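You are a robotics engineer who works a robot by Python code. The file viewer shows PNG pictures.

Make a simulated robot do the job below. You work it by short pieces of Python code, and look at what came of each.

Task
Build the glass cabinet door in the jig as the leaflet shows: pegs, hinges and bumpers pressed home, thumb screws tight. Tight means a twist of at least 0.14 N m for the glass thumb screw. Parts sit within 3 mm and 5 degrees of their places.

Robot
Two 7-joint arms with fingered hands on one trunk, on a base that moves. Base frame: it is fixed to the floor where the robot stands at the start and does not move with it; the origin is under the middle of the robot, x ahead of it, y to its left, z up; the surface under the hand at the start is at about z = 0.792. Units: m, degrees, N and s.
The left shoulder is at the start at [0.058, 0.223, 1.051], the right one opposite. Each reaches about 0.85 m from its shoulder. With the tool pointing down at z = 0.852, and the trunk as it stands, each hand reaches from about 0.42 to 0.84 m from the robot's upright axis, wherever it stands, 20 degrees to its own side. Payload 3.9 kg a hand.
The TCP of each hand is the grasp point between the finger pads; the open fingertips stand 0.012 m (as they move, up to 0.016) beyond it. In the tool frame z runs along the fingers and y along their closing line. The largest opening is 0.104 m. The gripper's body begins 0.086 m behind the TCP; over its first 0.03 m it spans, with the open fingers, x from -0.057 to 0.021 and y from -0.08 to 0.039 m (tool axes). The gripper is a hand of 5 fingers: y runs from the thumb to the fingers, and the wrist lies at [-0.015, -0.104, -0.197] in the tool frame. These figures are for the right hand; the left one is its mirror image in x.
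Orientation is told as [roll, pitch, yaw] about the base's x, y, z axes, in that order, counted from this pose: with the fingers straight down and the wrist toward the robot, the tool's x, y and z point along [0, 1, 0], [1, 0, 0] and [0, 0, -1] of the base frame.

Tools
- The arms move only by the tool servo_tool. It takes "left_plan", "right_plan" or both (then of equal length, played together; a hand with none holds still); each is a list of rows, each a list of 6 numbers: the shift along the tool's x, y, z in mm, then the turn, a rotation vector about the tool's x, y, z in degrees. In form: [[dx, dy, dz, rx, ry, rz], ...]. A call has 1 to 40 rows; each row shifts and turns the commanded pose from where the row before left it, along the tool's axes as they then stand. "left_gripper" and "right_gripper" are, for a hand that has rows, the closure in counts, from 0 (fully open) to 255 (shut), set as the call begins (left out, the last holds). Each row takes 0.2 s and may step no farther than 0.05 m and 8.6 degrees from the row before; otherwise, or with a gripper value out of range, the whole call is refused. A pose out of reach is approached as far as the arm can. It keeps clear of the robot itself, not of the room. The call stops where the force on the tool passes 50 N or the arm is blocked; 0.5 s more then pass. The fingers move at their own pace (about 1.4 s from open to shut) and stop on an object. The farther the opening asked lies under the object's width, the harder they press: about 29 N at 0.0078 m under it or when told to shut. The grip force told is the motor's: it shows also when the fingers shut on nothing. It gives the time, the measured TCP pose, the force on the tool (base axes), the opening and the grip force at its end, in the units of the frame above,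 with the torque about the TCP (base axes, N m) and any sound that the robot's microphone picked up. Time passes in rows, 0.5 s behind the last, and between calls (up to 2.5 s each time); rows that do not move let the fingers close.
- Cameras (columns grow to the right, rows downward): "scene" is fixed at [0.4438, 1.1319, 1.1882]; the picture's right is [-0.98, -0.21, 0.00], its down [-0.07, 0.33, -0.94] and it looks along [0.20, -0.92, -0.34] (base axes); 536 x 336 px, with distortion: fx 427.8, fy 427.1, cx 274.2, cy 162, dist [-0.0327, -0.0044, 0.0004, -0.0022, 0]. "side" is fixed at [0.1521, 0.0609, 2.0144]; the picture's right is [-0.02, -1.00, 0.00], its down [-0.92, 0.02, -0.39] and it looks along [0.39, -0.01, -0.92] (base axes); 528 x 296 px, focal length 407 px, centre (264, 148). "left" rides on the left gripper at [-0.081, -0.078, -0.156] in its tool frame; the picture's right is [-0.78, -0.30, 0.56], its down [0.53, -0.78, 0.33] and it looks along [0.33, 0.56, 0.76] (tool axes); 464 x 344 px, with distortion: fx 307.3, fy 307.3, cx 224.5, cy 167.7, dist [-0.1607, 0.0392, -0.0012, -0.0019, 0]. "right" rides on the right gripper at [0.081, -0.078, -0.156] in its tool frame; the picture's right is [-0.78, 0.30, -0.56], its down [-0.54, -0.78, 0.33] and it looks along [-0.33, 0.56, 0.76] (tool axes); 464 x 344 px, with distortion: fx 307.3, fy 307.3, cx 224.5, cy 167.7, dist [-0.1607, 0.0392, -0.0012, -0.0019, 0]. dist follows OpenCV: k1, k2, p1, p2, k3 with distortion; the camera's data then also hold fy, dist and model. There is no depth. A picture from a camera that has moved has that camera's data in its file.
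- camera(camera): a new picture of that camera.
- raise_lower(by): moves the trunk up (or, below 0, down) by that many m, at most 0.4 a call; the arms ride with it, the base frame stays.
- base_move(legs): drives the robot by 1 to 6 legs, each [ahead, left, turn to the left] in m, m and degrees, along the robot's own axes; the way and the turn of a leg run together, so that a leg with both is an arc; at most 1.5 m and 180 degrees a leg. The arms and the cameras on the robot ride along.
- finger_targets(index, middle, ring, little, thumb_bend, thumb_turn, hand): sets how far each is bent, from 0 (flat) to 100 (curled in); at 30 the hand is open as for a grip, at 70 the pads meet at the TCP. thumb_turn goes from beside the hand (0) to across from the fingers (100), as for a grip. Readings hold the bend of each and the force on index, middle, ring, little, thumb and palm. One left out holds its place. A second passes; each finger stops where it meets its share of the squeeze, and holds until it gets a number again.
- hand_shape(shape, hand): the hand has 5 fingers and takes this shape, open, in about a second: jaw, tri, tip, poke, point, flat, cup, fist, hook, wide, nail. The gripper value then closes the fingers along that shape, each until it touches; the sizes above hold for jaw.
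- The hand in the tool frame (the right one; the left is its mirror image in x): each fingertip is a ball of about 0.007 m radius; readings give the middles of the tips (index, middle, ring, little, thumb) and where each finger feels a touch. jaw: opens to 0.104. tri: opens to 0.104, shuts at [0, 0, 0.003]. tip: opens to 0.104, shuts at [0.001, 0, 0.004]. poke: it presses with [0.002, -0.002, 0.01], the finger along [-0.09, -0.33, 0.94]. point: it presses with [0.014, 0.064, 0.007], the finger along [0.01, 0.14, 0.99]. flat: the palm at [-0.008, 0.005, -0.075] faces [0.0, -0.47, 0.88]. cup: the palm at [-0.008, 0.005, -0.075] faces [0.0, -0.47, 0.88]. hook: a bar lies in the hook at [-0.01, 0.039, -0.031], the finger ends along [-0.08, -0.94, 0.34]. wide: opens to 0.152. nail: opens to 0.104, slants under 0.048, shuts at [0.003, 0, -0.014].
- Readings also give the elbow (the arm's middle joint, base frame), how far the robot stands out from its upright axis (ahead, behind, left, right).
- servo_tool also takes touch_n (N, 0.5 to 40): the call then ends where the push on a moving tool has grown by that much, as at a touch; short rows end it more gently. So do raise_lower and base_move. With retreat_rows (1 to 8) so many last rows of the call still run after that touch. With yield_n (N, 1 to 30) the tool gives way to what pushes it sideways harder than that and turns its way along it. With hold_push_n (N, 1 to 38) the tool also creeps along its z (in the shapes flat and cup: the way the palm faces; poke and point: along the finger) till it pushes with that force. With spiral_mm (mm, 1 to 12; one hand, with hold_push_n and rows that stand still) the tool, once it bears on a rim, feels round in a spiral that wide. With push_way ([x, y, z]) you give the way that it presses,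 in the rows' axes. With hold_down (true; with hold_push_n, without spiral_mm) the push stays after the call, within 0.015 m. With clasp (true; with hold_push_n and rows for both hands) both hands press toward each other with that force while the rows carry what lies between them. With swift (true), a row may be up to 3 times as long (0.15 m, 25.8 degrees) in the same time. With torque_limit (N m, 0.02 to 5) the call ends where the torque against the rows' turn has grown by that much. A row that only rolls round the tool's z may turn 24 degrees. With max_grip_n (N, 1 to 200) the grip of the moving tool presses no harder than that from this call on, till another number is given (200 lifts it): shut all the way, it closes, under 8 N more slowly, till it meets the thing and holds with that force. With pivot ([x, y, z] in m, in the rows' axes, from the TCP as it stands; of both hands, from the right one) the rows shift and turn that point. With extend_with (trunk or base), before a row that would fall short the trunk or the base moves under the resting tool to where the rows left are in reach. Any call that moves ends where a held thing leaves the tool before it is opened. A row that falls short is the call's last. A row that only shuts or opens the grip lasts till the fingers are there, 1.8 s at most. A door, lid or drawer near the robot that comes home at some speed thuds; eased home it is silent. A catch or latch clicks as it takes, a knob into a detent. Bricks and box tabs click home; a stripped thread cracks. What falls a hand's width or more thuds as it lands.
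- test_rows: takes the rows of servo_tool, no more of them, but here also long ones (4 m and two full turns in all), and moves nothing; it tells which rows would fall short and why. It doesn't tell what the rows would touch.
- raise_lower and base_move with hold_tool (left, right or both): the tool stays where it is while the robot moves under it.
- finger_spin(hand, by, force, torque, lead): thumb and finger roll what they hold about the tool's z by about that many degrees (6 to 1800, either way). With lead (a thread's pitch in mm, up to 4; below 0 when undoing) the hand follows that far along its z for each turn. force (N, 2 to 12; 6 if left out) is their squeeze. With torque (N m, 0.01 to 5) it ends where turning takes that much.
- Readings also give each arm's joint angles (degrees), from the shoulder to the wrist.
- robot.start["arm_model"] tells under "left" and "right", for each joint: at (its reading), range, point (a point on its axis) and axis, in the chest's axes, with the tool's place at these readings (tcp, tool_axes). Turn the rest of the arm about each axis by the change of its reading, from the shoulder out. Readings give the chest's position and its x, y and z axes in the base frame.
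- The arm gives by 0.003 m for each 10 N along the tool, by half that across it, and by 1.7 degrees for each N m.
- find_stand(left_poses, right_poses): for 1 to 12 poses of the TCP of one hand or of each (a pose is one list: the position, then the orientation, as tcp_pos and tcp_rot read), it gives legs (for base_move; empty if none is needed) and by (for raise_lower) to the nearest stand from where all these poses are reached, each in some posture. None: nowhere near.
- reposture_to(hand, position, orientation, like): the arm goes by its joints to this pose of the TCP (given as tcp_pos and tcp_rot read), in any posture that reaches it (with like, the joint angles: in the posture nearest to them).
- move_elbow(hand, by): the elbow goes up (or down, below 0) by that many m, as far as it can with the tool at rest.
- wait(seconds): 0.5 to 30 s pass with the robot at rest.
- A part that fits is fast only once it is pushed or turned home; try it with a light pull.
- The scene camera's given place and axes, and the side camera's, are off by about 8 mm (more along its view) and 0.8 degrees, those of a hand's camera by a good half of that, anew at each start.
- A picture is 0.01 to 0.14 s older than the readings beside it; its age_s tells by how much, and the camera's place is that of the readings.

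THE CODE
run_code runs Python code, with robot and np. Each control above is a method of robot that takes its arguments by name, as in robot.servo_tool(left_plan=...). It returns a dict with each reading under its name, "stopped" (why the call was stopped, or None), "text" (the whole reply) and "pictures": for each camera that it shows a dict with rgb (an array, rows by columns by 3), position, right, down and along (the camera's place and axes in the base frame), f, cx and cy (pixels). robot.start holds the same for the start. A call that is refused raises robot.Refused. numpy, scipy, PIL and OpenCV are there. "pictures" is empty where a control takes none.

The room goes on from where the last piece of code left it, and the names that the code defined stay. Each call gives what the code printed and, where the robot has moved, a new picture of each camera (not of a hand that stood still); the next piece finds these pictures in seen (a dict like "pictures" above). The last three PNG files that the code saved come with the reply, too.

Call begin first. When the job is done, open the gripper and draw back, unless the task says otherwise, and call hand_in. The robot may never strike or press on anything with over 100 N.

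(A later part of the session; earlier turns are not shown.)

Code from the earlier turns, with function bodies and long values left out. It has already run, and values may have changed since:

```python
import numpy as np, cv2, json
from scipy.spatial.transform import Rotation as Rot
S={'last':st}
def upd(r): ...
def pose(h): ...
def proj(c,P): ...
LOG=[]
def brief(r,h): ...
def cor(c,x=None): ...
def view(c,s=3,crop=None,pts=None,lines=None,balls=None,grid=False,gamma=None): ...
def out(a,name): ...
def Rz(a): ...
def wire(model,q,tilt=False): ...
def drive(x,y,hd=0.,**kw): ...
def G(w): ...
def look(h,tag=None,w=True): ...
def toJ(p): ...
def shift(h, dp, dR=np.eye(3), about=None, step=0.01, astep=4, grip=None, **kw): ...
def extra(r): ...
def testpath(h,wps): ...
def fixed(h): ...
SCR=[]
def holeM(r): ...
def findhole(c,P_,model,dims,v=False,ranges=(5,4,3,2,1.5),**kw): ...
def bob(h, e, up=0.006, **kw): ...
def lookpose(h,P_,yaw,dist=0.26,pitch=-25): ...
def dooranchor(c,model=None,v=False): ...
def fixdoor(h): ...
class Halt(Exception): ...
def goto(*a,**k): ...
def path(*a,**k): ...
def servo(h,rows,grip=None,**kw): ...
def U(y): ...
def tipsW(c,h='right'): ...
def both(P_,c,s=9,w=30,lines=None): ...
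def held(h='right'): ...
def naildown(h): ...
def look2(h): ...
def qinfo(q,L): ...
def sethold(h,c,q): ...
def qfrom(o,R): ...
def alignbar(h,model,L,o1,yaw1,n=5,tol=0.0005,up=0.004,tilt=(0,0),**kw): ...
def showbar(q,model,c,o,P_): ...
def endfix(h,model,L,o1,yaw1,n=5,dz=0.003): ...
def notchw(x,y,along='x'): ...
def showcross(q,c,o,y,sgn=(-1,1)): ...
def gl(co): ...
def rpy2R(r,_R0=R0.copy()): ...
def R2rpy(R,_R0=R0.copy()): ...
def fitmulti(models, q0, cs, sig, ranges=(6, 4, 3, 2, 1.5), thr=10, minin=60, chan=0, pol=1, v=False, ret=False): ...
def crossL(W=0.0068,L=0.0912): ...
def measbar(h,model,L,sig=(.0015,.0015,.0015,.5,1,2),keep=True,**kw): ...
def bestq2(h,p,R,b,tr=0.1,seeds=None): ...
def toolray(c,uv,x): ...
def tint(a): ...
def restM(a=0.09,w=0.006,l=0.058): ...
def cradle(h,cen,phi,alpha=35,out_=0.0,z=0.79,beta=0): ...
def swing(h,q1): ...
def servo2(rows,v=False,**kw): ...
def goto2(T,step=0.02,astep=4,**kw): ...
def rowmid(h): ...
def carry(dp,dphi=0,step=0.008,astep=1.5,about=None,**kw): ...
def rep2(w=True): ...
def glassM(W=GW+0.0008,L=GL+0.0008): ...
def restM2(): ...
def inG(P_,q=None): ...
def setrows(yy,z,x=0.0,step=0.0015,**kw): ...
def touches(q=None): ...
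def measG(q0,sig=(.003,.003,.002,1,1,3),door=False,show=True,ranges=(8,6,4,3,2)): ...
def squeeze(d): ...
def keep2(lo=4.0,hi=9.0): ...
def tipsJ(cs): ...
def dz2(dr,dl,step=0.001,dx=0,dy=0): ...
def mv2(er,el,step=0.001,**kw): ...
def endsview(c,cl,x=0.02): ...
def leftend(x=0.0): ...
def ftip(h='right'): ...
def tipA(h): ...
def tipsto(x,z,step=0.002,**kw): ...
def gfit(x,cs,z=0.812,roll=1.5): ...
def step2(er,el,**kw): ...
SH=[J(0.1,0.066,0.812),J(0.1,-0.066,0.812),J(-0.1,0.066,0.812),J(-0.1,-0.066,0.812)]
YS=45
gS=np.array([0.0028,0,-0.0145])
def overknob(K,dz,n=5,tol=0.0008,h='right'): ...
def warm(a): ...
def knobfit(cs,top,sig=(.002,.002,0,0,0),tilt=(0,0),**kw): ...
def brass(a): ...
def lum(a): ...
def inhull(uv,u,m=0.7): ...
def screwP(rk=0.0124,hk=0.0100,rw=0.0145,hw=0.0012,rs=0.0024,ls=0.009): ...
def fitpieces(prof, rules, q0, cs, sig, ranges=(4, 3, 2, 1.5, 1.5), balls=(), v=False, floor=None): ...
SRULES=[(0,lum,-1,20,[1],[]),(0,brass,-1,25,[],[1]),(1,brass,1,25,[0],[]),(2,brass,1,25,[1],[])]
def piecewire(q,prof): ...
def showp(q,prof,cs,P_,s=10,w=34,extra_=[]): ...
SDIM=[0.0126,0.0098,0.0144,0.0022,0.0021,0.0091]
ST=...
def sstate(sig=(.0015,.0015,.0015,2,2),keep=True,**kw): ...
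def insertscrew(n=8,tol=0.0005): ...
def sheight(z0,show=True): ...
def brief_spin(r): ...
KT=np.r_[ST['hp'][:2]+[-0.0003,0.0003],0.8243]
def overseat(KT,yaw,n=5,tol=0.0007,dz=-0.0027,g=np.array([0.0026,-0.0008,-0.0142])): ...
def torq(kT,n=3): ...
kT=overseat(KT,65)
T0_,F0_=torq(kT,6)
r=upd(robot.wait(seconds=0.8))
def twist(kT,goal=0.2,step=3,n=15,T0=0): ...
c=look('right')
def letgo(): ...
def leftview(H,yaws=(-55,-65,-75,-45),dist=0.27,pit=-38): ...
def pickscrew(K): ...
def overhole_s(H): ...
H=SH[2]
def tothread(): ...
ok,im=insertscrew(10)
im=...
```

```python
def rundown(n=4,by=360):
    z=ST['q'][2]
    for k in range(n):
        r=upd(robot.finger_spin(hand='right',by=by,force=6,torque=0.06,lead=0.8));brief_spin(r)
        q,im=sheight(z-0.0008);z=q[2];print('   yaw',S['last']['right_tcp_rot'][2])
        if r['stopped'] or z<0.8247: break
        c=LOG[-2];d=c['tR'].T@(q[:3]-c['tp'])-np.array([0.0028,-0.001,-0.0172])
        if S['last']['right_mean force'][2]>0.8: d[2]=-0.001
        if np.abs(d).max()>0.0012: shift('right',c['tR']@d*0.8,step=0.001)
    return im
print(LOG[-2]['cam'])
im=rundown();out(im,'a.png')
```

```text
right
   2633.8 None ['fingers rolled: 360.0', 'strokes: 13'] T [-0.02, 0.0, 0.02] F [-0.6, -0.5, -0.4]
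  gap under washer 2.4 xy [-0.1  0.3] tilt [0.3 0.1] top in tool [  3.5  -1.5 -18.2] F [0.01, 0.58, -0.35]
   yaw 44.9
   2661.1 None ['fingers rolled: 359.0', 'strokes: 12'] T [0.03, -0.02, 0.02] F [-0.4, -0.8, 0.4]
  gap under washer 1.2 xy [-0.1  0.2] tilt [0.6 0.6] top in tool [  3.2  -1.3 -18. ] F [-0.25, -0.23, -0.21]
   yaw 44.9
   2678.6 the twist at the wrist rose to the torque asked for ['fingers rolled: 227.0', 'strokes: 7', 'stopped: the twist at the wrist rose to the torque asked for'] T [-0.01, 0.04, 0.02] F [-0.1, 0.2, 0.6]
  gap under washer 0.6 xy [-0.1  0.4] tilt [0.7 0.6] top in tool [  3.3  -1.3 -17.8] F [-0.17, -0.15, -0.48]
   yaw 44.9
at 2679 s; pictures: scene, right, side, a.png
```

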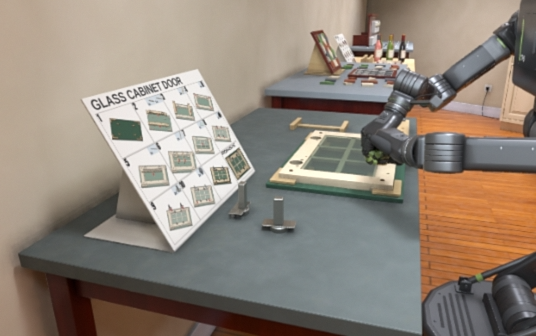

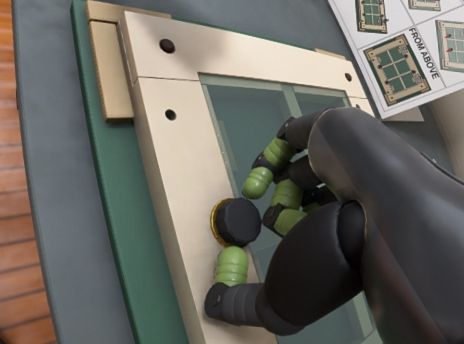

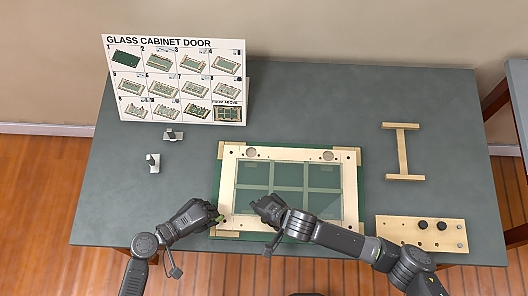

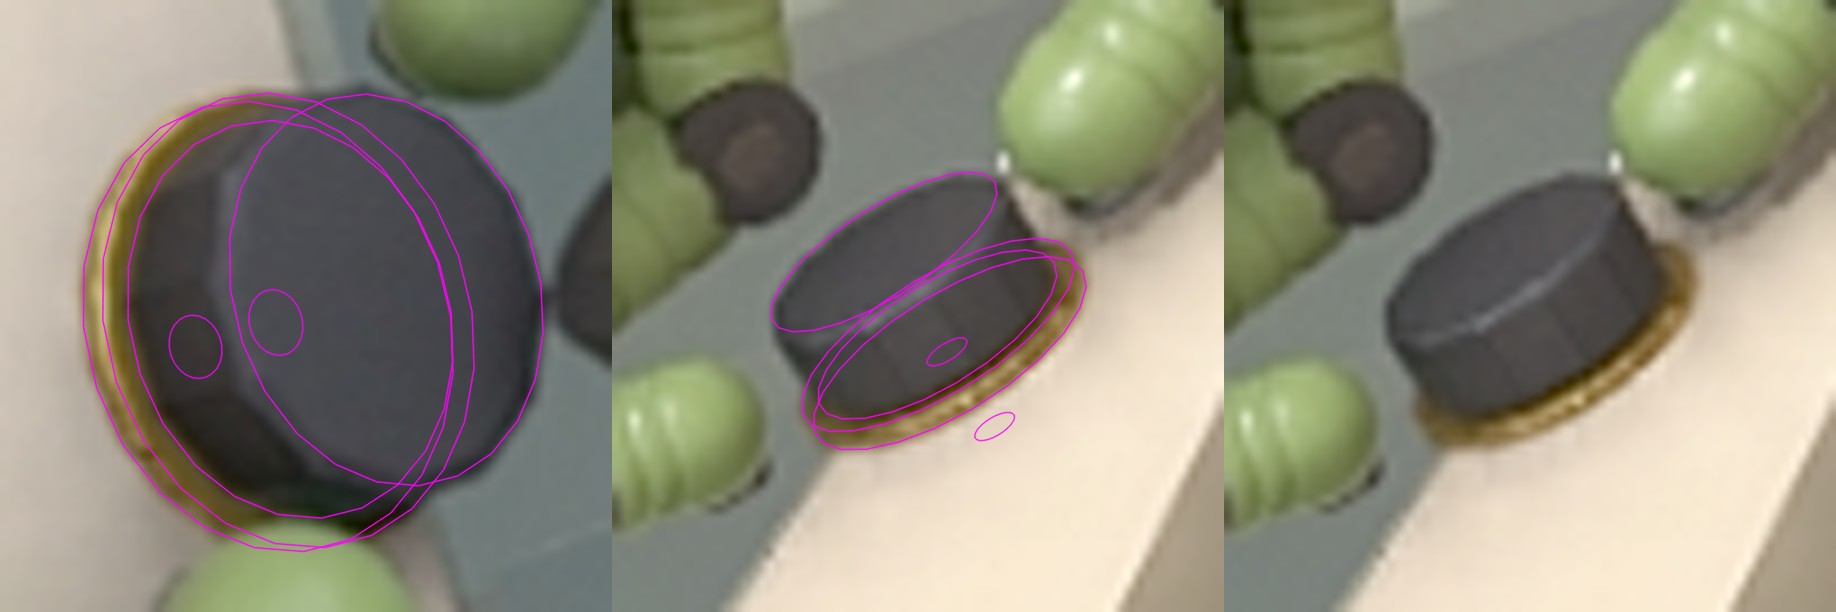

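```python
def tighten(yaw=65,goal=0.2,strokes=3):
    KT=np.r_[ST['q'][:2],0.8245]
    for s_ in range(strokes):
        servo('right',[[0]*6]*2,G(0.036));upd(robot.wait(seconds=0.5));shift('right',[0,0,0.012],step=0.004)
        kT=overseat(KT,yaw);T0_,F0_=torq(kT,4)
        r=servo('right',[[0]*6],255,max_grip_n=20);r=upd(robot.wait(seconds=0.8))
        log=twist(kT,goal,T0=T0_,n=14);print('   touch',S['last'].get('right_touch'))
        if log[-1]>goal:
            T,F=torq(kT,6);print('   holds %.3f'%(T-T0_),F.round(1));return True
        if not held(): raise Halt('slipped off')
    return False
print(tighten())
c=look('right');out(both(ST['q'][:3],c,9,36),'a.png')
```

```text
off [-1.9  0.5 14.3] [0.15, -0.13, 0.08]
  off [-0.4 -0.1 -0.8] [0.13, -0.19, 0.05]
   yaw 62.1 T 0.030 [0.8 3.4 0.3] 18.4 15.8 0.0204 
   yaw 59.4 T 0.124 [-1.4 -0.4  2.8] 18.0 19.9 0.0202 
   yaw 56.6 T 0.175 [1.4 1.2 2.3] 18.6 17.8 0.0201 
   yaw 53.3 T 0.177 [2.2 0.3 2.4] 18.3 17.4 0.0202 
   yaw 50.5 T 0.194 [2.8 0.3 3.2] 19.1 17.3 0.0204 
   yaw 47.6 T 0.224 [ 1.6 -0.9  3.2] 18.6 18.2 0.0204 
   touch [[0.0037, 0.0134, -0.0067], None, None, None, [0.0006, -0.0139, -0.0096]]
   holds 0.213 [ 1.5 -0.7  3.2]
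True
at 2707 s; pictures: scene, right, side, a.png
```

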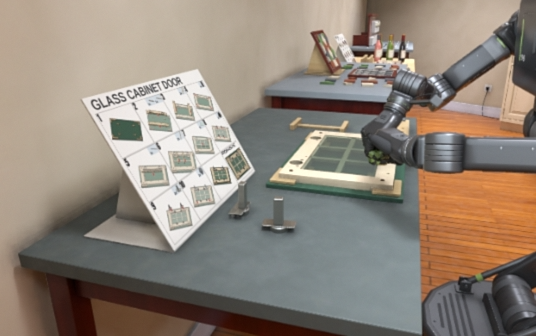

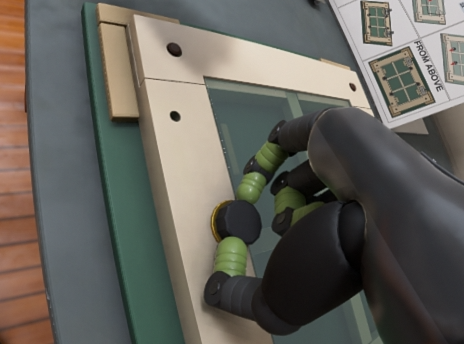

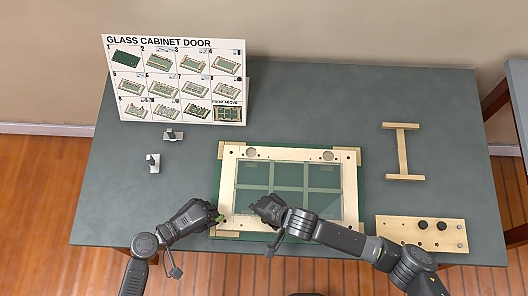

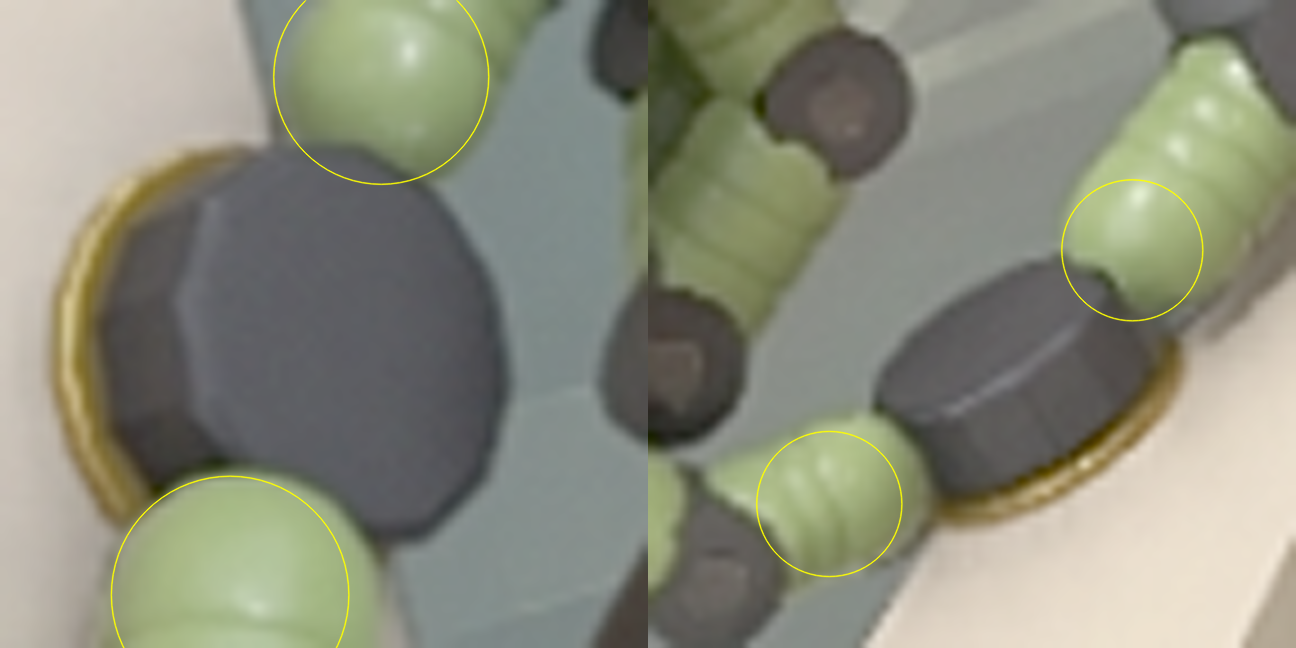

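```python
letgo();shift('left',[0,0,0.035],step=0.012)
drive(0.035,-0.07)
H=SH[1]
im=pickscrew(SCR[2][:3].copy())
leftview(H)
im2=overhole_s(H)
tip,_,im3=sstate(sig=(.002,.002,.002,4,4),ranges=(6,4,3,2,1.5));out(im2,'b.png');out(im3,'c.png')
```

```text
base [ 0.0315 -0.0727 -1.    ] None {}
right pos [0.4022, -0.4159, 0.8227] rot [-0.2, 0.1, 45.1] F [-0.1, 0.1, 0.4] T [0.05, 0.0, 0.0] w 0.0382 gf 0.0 ff [0.0, 0.0, 0.1, 0.1, 0.0, 0.0] stopped None {}
  off [ 0.3  1.1 28.3]
  off [ 0.  -1.2 -1.2]
  down [0.4025, -0.414, 0.7901] [-0.06, 0.19, 2.06] [2.4, 0.0, 0.0, 0.0, 0.0, 0.0] [[0.0049, 0.0221, -0.0056], None, None, None, None]
  knob in tool [  1.3  -1.  -17.8]
right pos [0.401, -0.4149, 0.7902] rot [-0.3, 0.1, 45.2] F [-0.9, 0.4, 0.5] T [-0.02, -0.01, 0.01] w 0.0228 gf 8.1 ff [8.6, 0.0, 0.1, 0.0, 8.3, 0.0] stopped None {}
right pos [0.4026, -0.414, 0.8395] rot [-0.3, 0.0, 45.2] F [0.1, -0.3, -0.3] T [0.0, -0.02, 0.05] w 0.0222 gf 7.6 ff [7.8, 0.0, 0.0, 0.0, 7.9, 0.0] stopped None {}
fit [ 0.4006 -0.4139  0.8577 -0.2483 -0.524   0.0126  0.0098  0.0144  0.0022  0.0021  0.0091] [28, 32, 37, 0] med 0.21
  held at [  1.8  -1.2 -17.4] [-0.2 -0.5]
left pos [0.6247, 0.0465, 0.8537] rot [0.0, -37.9, -55.3] F [-0.1, 0.2, -0.3] T [0.02, -0.04, -0.02] w 0.096 gf 0.1 ff [0.0, 0.0, 0.0, 0.1, 0.0, 0.1] stopped None {}
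fit [ 0.613  -0.0903  0.812  -4.021   0.0027] n [16] med 0.08 offs [0.]
right pos [0.6158, -0.0903, 0.8407] rot [0.1, 0.0, 44.7] F [0.3, 0.2, 0.0] T [0.03, 0.0, -0.01] w 0.0221 gf 8.0 ff [7.8, 0.0, 0.1, 0.0, 7.8, 0.0] stopped None {}
fit [ 0.6131 -0.0903  0.812  -4.021   0.0027] n [16] med 0.17 offs [0.]
  hole [ 99.7 -65.7 812. ] [ 0.1 -0.   0. ]
  tip-hole [-0.6  2.5 24.7] tilt [1.8 0.6] in tool [  1.8  -1.5 -17.7] F [-0.07, -0.26, 0.07]
at 2750 s; pictures: scene, right, left, side, b.png, c.png
```

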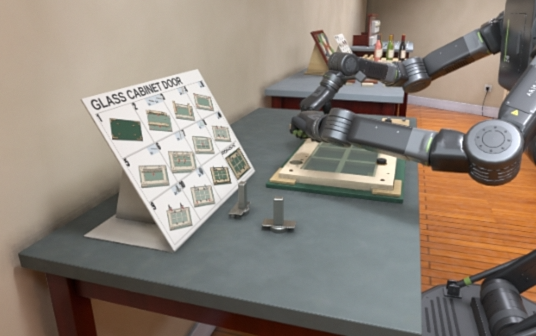

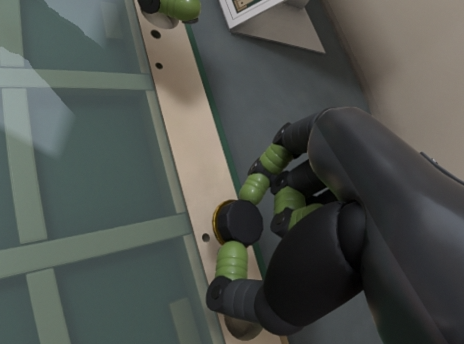

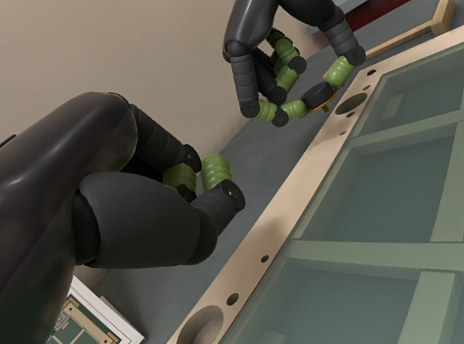

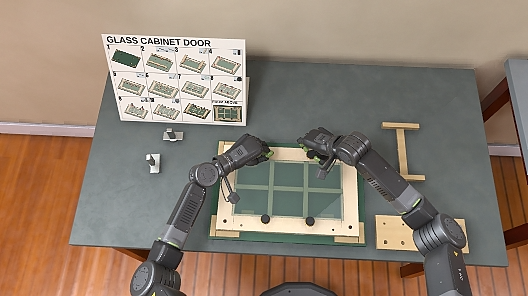

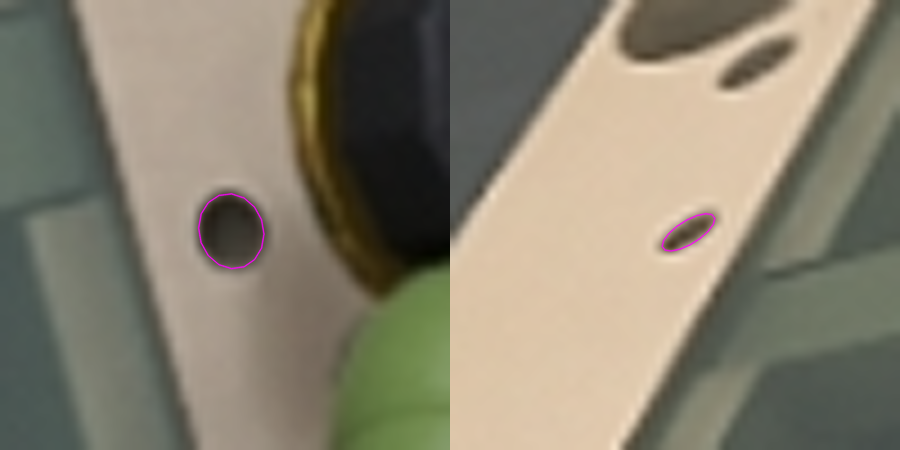

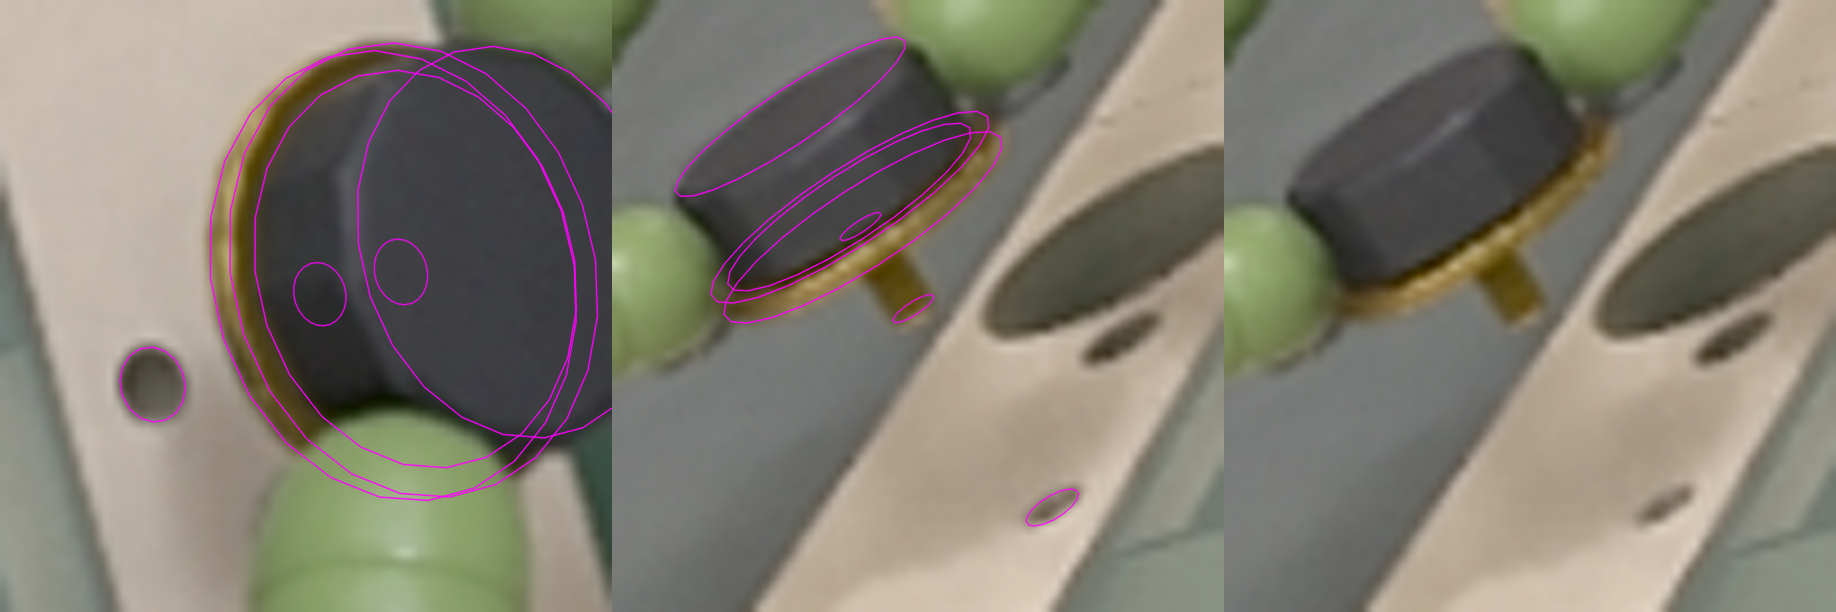

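```python
ok,im=insertscrew(10);print(ok)
if ok:
    dz_,im=tothread()
    if dz_<-0.0045: im=rundown()
out(im,'a.png')
```

```text
tip-hole [-0.7  2.6 24.8] tilt [1.9 0.7] in tool [  1.8  -1.5 -17.8] F [-0.15, -0.29, -0.03]
  tip-hole [-0.2 -0.6  2.5] tilt [1.3 1.1] in tool [  1.4  -0.7 -17.5] F [0.12, -0.04, 0.01]
  tip-hole [ 0.7 -0.1  2. ] tilt [1.2 1.8] in tool [  1.7  -0.9 -18.1] F [0.07, -0.2, -0.1]
  tip-hole [-0.3 -0.4  1.9] tilt [1.2 1.4] in tool [  1.6  -0.8 -17.8] F [-0.19, -0.03, -0.27]
   down: touch [-1.5, 0.4, 0.5] {}
  tip-hole [ 0.3  0.2 -0.6] tilt [4.2 5.4] in tool [  0.8  -0.8 -17.9] F [-1.18, -0.02, 0.21]
   down: touch [-0.6, -1.1, -0.3] {}
  tip-hole [-0.3  0.7 -1. ] tilt [4.5 3.7] in tool [  1.6  -1.5 -17.8] F [-0.57, -0.9, 0.46]
  tip-hole [-0.9  0.3  2.3] tilt [4.3 2.7] in tool [  1.6  -1.4 -17.5] F [0.28, -0.13, -0.48]
  tip-hole [-0.8  0.9  0.3] tilt [4.6 2.9] in tool [  2.   -1.4 -17.7] F [0.55, -0.06, -0.16]
  tip-hole [ 0.4 -0.   1.9] tilt [4.5 3.1] in tool [  2.1  -1.6 -18. ] F [-0.19, -0.13, -0.13]
   down: touch [-0.2, -0.7, 0.5] {}
  tip-hole [0.3 0.1 0.9] tilt [4.6 3.2] in tool [  2.1  -1.5 -18. ] F [-0.56, -0.35, 0.22]
   down: None [-0.1, 1.8, -0.5] {}
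False
at 2767 s; pictures: scene, right, side, a.png
```

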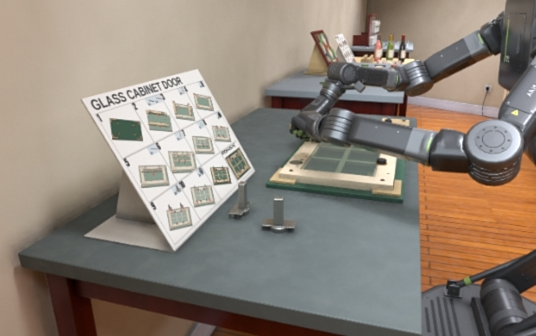

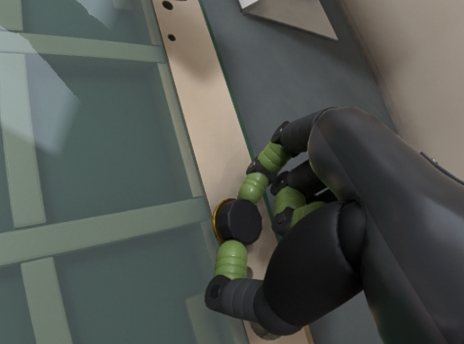

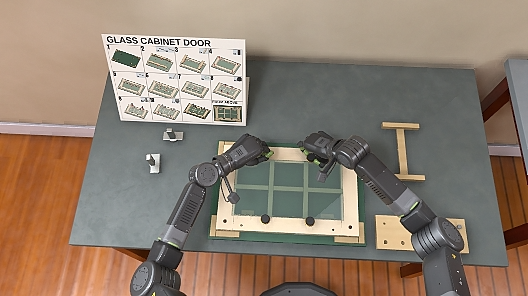

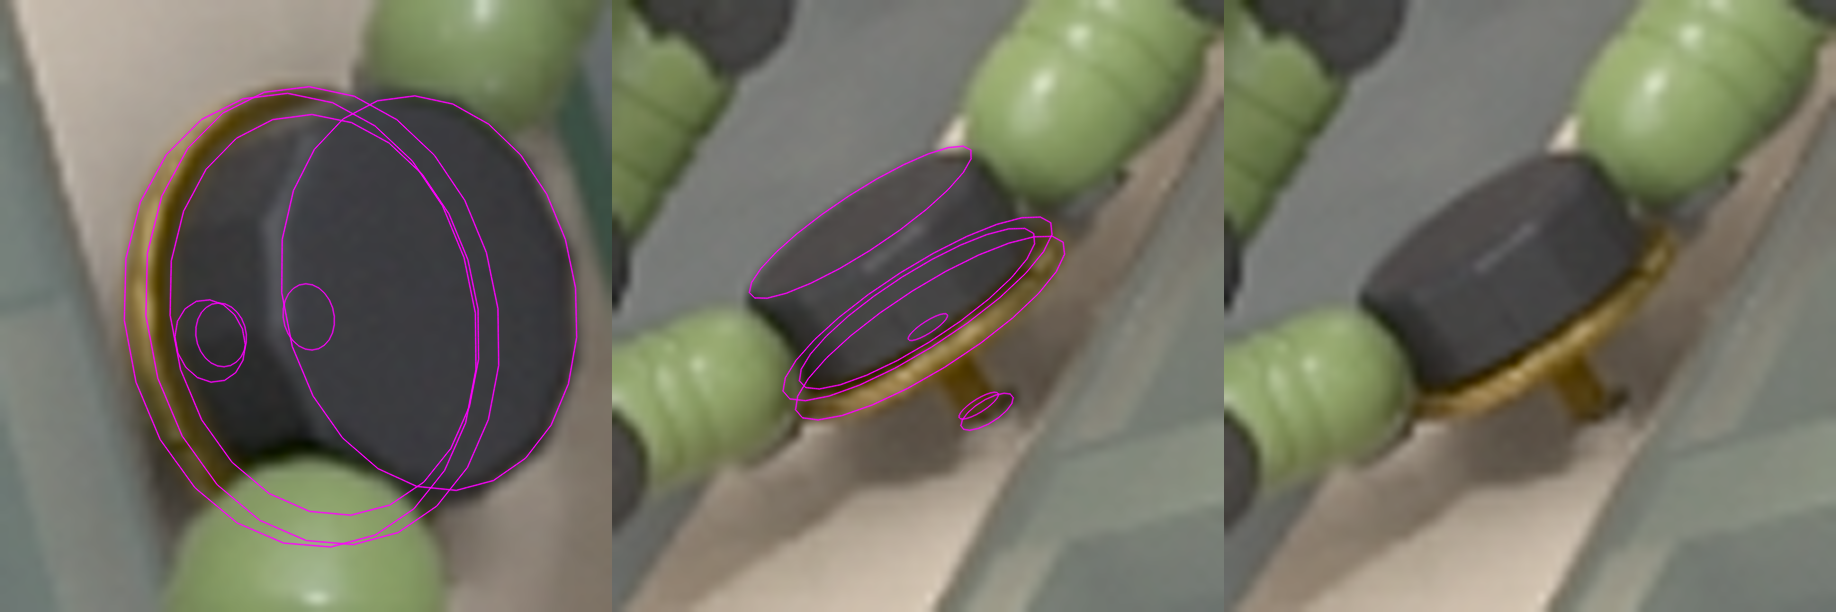

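```python
tip,_,im=sstate(sig=(.0015,.0015,.0015,3,3));out(im,'a.png')
```

```text
tip-hole [-1.   0.2 -2.7] tilt [5.1 4.6] in tool [  2.2  -1.5 -18.3] F [0.43, 1.1, 0.44]
at 2767 s; pictures: scene, side, a.png
```

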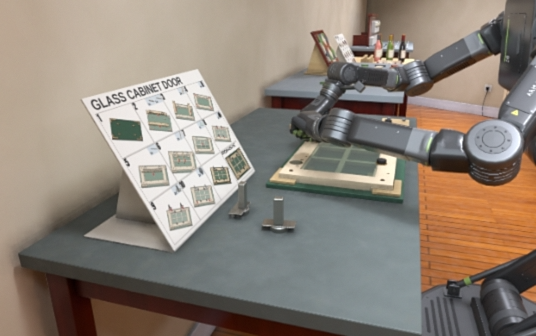

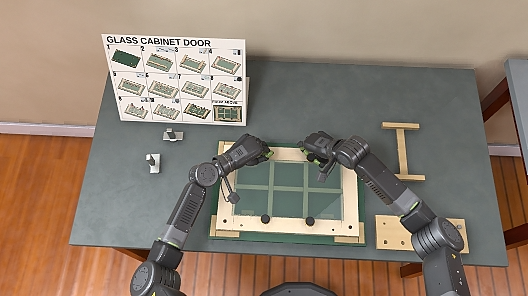

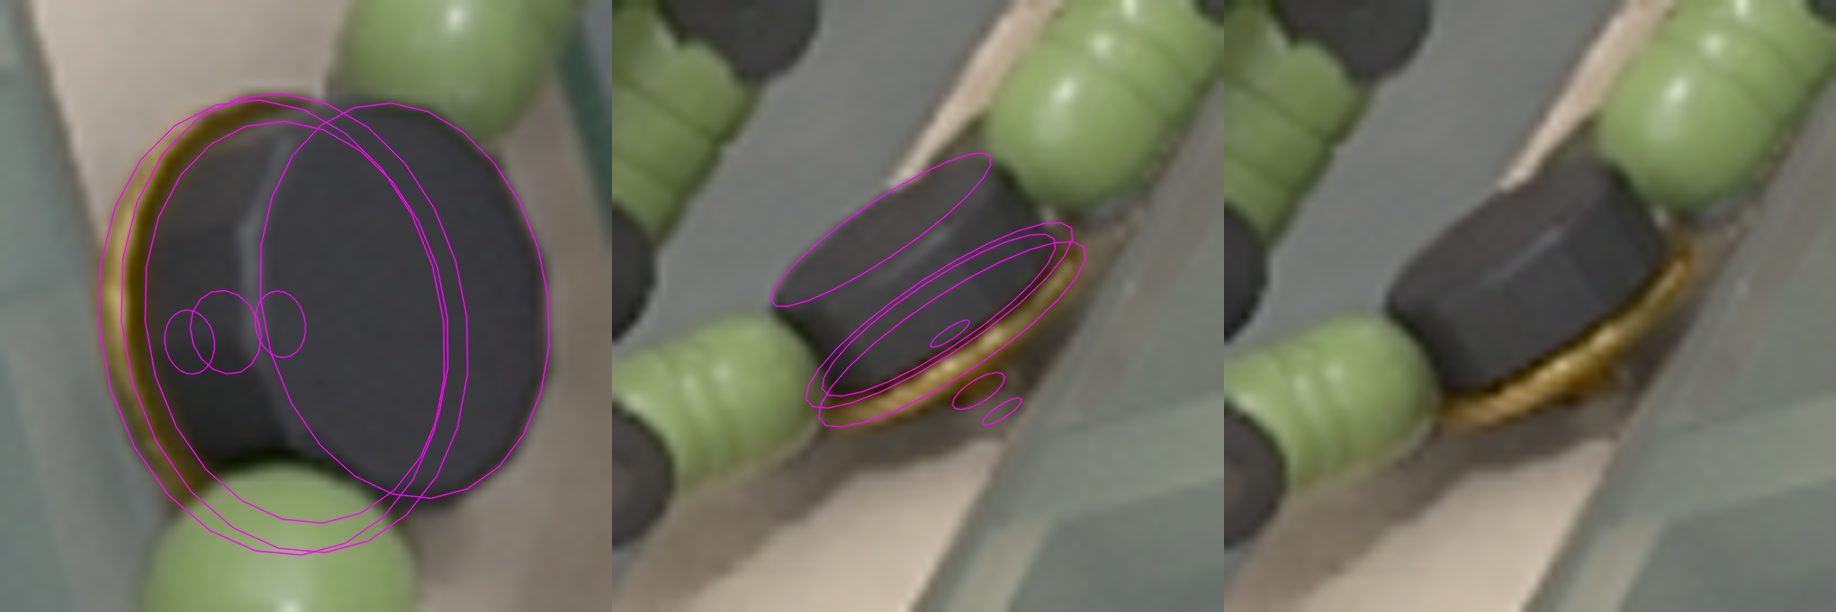

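```python
def upright_s(n=3):
    for i in range(n):
        q=ST['q'];e=ST['hp'][:2]+[-0.0002,0.0003]-q[:2]
        if np.linalg.norm(q[3:5])<2.5: break
        shift('right',np.r_[e*1.1,-0.0004],step=0.0005);tip,_,im=sstate(sig=(.0015,.0015,.0015,3,3))
upright_s();dz_,im=tothread();out(im,'a.png')
```

```text
tip-hole [-0.8  0.5 -5.4] tilt [0.9 1.2] in tool [  4.3  -1.3 -16.9] F [0.93, -2.98, -0.49]
  tip-hole [-0.8  0.5 -5.5] tilt [0.3 1.2] in tool [  4.4  -1.1 -17.1] F [2.53, -2.2, 0.02]
  tip-hole [-0.9  0.4 -5.4] tilt [0.1 1.3] in tool [  4.5  -1.2 -17.2] F [0.3, -3.41, 2.63]
at 2771 s; pictures: scene, side, a.png
```

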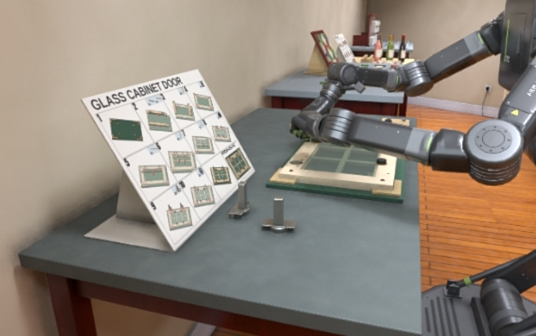

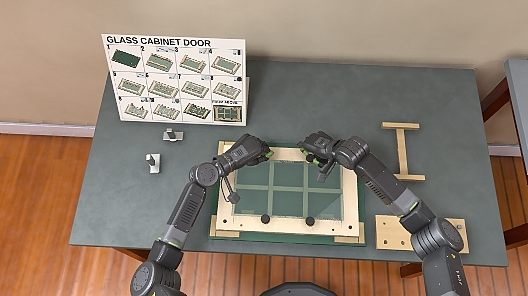

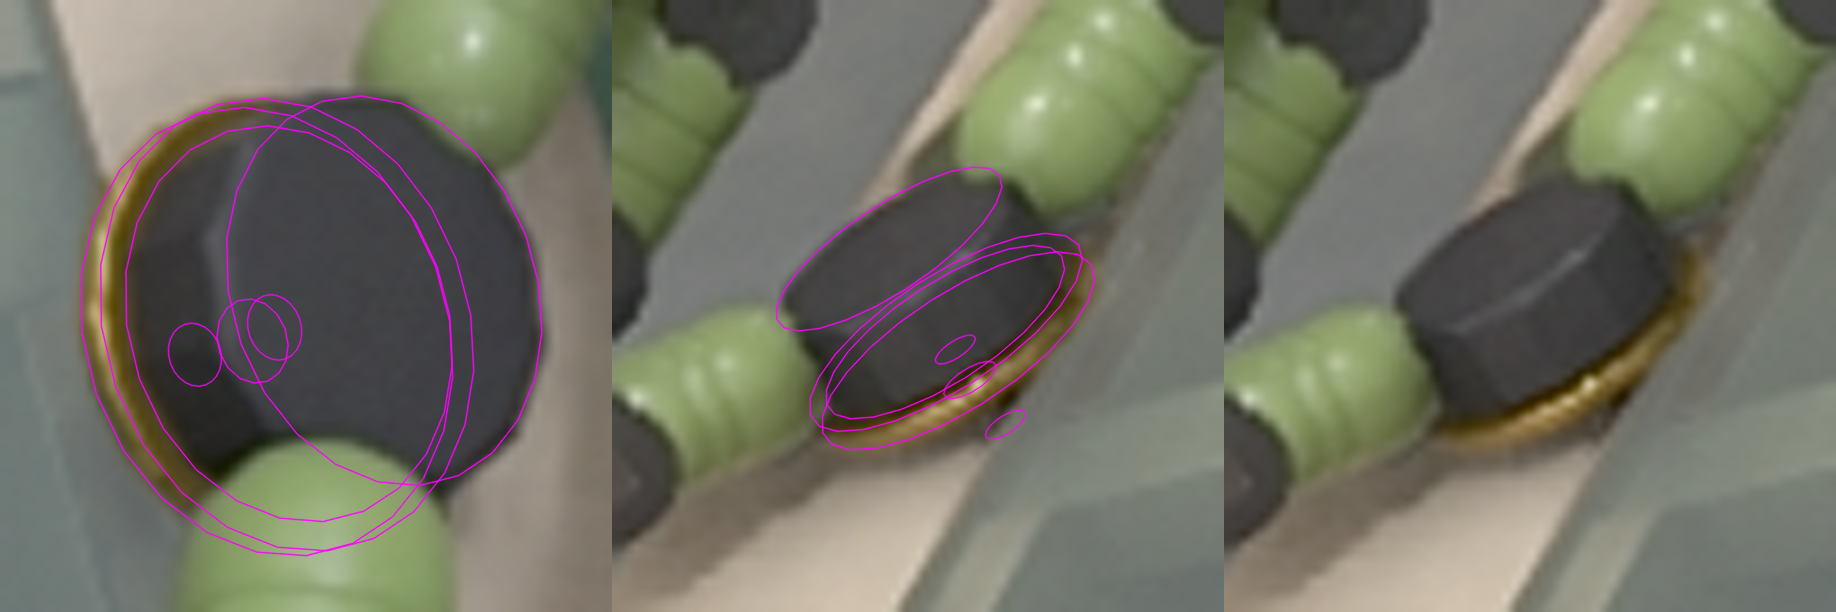

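```python
p,R=pose('right');shift('right',R@np.array([0.001,0,-0.0005]),step=0.0006)
im=rundown();out(im,'a.png')
if ST['q'][2]<0.8252: print(tighten())
```

```text
2796.1 None ['fingers rolled: 361.0', 'strokes: 12'] T [0.0, -0.02, -0.02] F [-0.8, -1.7, 0.0]
  gap under washer 2.6 xy [-0.4  0.1] tilt [0.2 0.8] top in tool [  2.   -2.  -17.4] F [0.02, 0.14, -0.07]
   yaw 44.6
   2823.2 None ['fingers rolled: 359.0', 'strokes: 12'] T [-0.04, -0.02, 0.04] F [-1.2, -0.4, -0.3]
  gap under washer 1.5 xy [-0.5  0.3] tilt [0.3 0.7] top in tool [  2.2  -2.  -17.2] F [-0.13, -0.02, -0.55]
   yaw 44.6
   2846.5 the twist at the wrist rose to the torque asked for ['fingers rolled: 328.0', 'strokes: 10', 'stopped: the twist at the wrist rose to the torque asked for'] T [-0.01, 0.02, 0.04] F [-0.1, -0.4, -0.4]
  gap under washer 0.5 xy [-0.5  0.4] tilt [0.5 0.6] top in tool [  1.9  -1.9 -16.8] F [-0.12, 0.12, -0.3]
   yaw 44.6
  off [-1.1 -0.4 13.2] [-0.1, -0.17, 0.05]
  off [ 0.7  0.2 -0.2] [0.26, 0.21, 0.09]
   yaw 62.5 T 0.008 [2.2 1.8 0.4] 18.1 16.0 0.0206 
   yaw 59.5 T 0.173 [-0.2  2.   0.5] 17.8 17.7 0.0198 
   yaw 56.2 T 0.150 [ 2.1 -2.1  1.4] 18.4 19.7 0.0183 
   yaw 53.5 T 0.058 [ 3.6 -0.3  0.3] 18.6 16.9 0.0178 
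   yaw 50.5 T 0.157 [ 5.3  1.3 -0.6] 20.3 15.9 0.0178 
   yaw 47.2 T 0.126 [6.3 0.1 0. ] 20.1 16.1 0.0174 
   yaw 44.5 T 0.199 [ 6.1  0.  -0.2] 20.3 16.5 0.0173 
   yaw 40.8 T -0.024 [ 5.2 -1.9  1.1] 19.4 16.4 0.0173 
   yaw 38.1 T -0.026 [ 3.7 -3.1  0.6] 18.2 16.9 0.0172 
   yaw 35.1 T -0.021 [ 4.5 -2.3  1.3] 19.7 16.7 0.0173 
   yaw 31.9 T -0.022 [ 2.9 -1.2  0.6] 20.0 17.4 0.0173 
   yaw 28.9 T -0.015 [ 3.7  0.6 -0.2] 21.1 17.1 0.0173 
   yaw 26.1 T 0.025 [ 2.9 -0.1 -0.2] 20.8 17.9 0.0173 
   yaw 23.4 T 0.105 [ 6.1  0.6 -0.9] 22.2 16.9 0.0173 
   touch [[0.001, 0.0119, -0.0092], None, None, None, [0.0, -0.0133, -0.0129]]
  off [-0.2  0.3 14.1] [-0.29, -0.17, -0.08]
  off [ 0.8  0.1 -0.5] [0.49, -0.17, 0.2]
   yaw 61.9 T 0.072 [-0.7  0.7  3.4] 19.2 19.1 0.0198 
   yaw 59.1 T 0.121 [0.1 1.  3.6] 19.8 19.9 0.0198 
   yaw 56.1 T 0.165 [3.4 2.  2.2] 19.0 15.7 0.0194 
   yaw 53.0 T 0.182 [5.6 1.2 1.7] 19.3 15.2 0.0185 
   yaw 50.4 T 0.306 [3.5 1.1 4.2] 21.8 18.8 0.0187 
   touch [[0.0032, 0.0124, -0.0081], None, None, None, [0.0044, -0.0136, -0.0112]]
   holds 0.307 [3.5 0.8 4. ]
True
at 2919 s; pictures: scene, right, side, a.png
```

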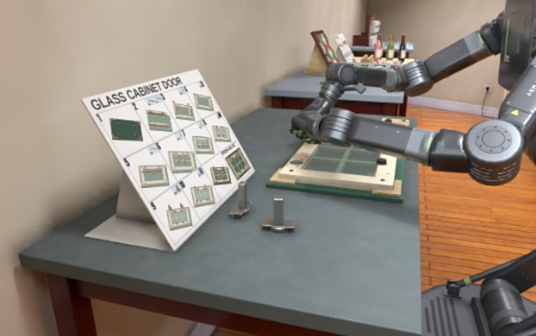

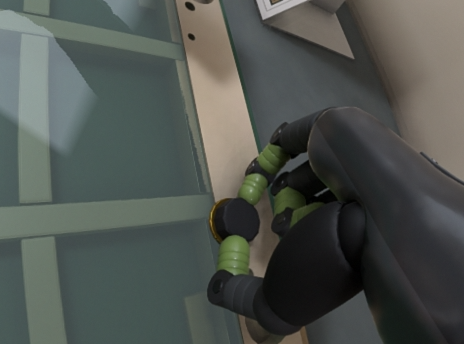

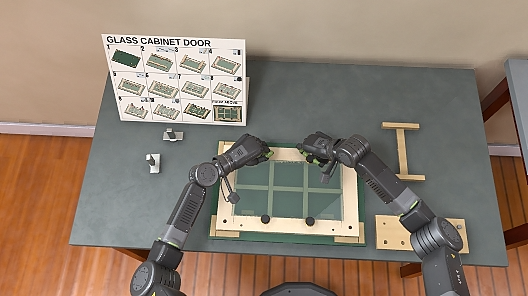

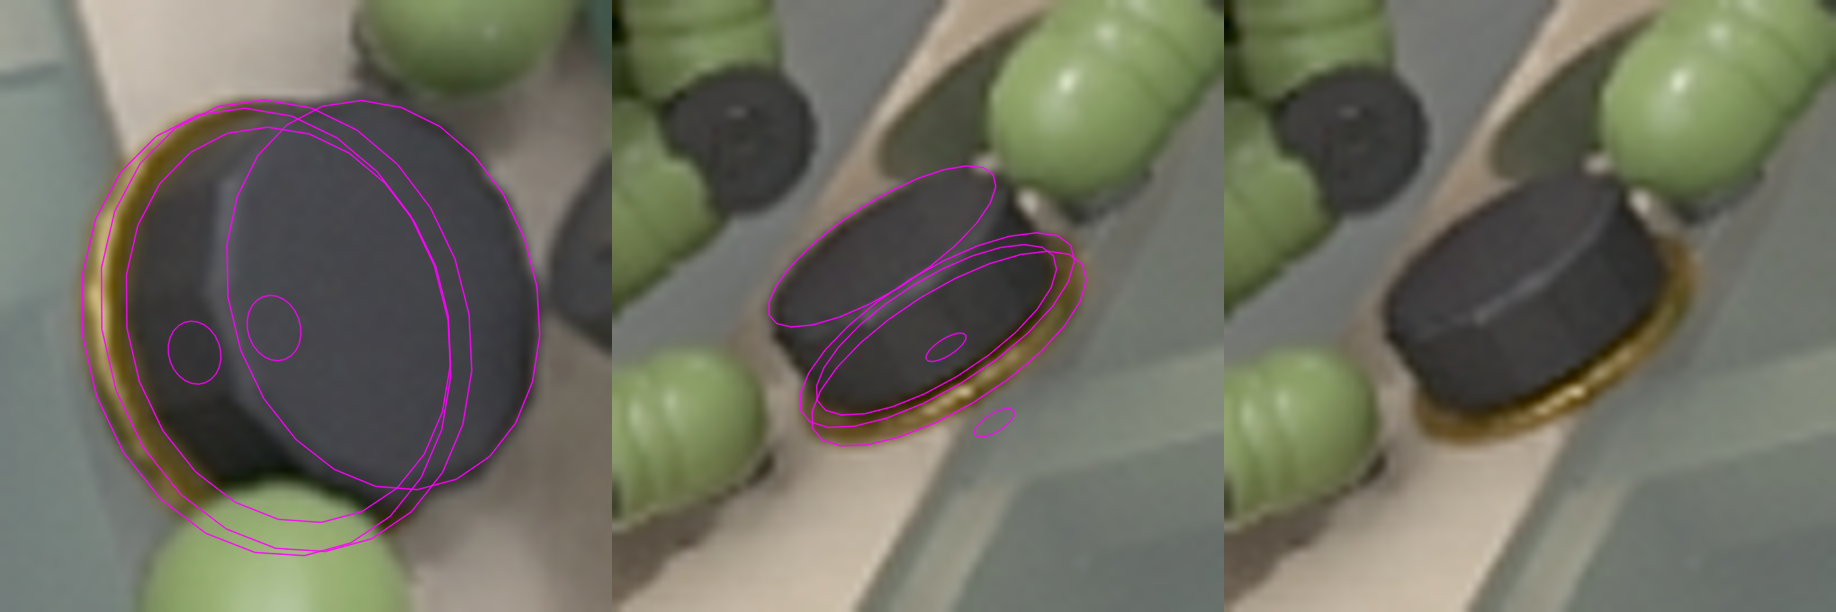

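```python
letgo();shift('left',[0,0,0.035],step=0.012)
H=SH[0]
im=pickscrew(SCR[3][:3].copy())
drive(0.06,-0.02)
leftview(H)
im2=overhole_s(H)
tip,_,im3=sstate(sig=(.002,.002,.002,4,4),ranges=(6,4,3,2,1.5));out(im2,'b.png');out(im3,'c.png')
```

```text
right pos [0.3987, -0.4706, 0.8212] rot [0.2, 0.0, 45.1] F [0.1, -0.1, -0.4] T [-0.02, -0.01, -0.01] w 0.0376 gf 0.1 ff [0.0, 0.1, 0.0, 0.0, 0.0, 0.0] stopped None {}
  off [ 0.4 -0.5 26.4]
  off [ 1.4 -0.7 -0.4]
  off [-1.   0.6 -0.7]
  off [ 1.3 -0.8 -0.2]
  off [ 1.   0.6 -0.5]
  down [0.3971, -0.4701, 0.7897] [0.71, -0.12, 2.22] [2.4, 0.1, 0.0, 0.0, 0.0, 0.1] [[0.0044, 0.0239, -0.0053], None, None, None, None]
  knob in tool [  1.8   0.3 -17.2]
right pos [0.3989, -0.4707, 0.7895] rot [0.0, 0.0, 45.3] F [2.5, 1.5, 1.0] T [0.01, 0.03, 0.0] w 0.0214 gf 7.8 ff [9.2, 0.1, 0.0, 0.0, 6.4, 0.0] stopped None {}
right pos [0.3973, -0.4714, 0.8406] rot [-0.1, 0.0, 45.3] F [-0.7, 0.2, -0.2] T [-0.01, -0.03, 0.0] w 0.0208 gf 8.0 ff [8.3, 0.0, 0.0, 0.0, 9.0, 0.0] stopped None {}
fit [ 0.3941 -0.4698  0.8579 -0.0425 -0.3125  0.0126  0.0098  0.0144  0.0022  0.0021  0.0091] [28, 32, 38, 0] med 0.21
  held at [  2.9  -1.5 -17.2] [-0.  -0.3]
base [ 0.0598 -0.0189 -1.1   ] None {}
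left pos [0.634, 0.1801, 0.8525] rot [0.2, -37.9, -54.8] F [-1.1, -0.5, -0.6] T [0.0, 0.02, 0.02] w 0.096 gf 0.1 ff [0.1, 0.0, 0.0, 0.1, 0.0, 0.0] stopped None {}
fit [ 0.6219  0.041   0.812  -4.021   0.0027] n [16] med 0.07 offs [0.]
right pos [0.6293, 0.0386, 0.842] rot [-0.1, 0.0, 44.9] F [-0.2, -0.5, -0.6] T [0.0, -0.01, 0.02] w 0.0207 gf 8.0 ff [8.6, 0.0, 0.1, 0.0, 9.3, 0.0] stopped None {}
fit [ 0.6219  0.0408  0.812  -4.021   0.0027] n [16] med 0.23 offs [0.]
  hole [ 99.4  65.7 812. ] [ 0.  -0.1  0. ]
  tip-hole [ 4.  -1.5 26.6] tilt [0.7 0.5] in tool [  1.8  -1.  -16.3] F [-0.13, 0.29, -0.53]
at 2973 s; pictures: scene, right, left, side, b.png, c.png
```

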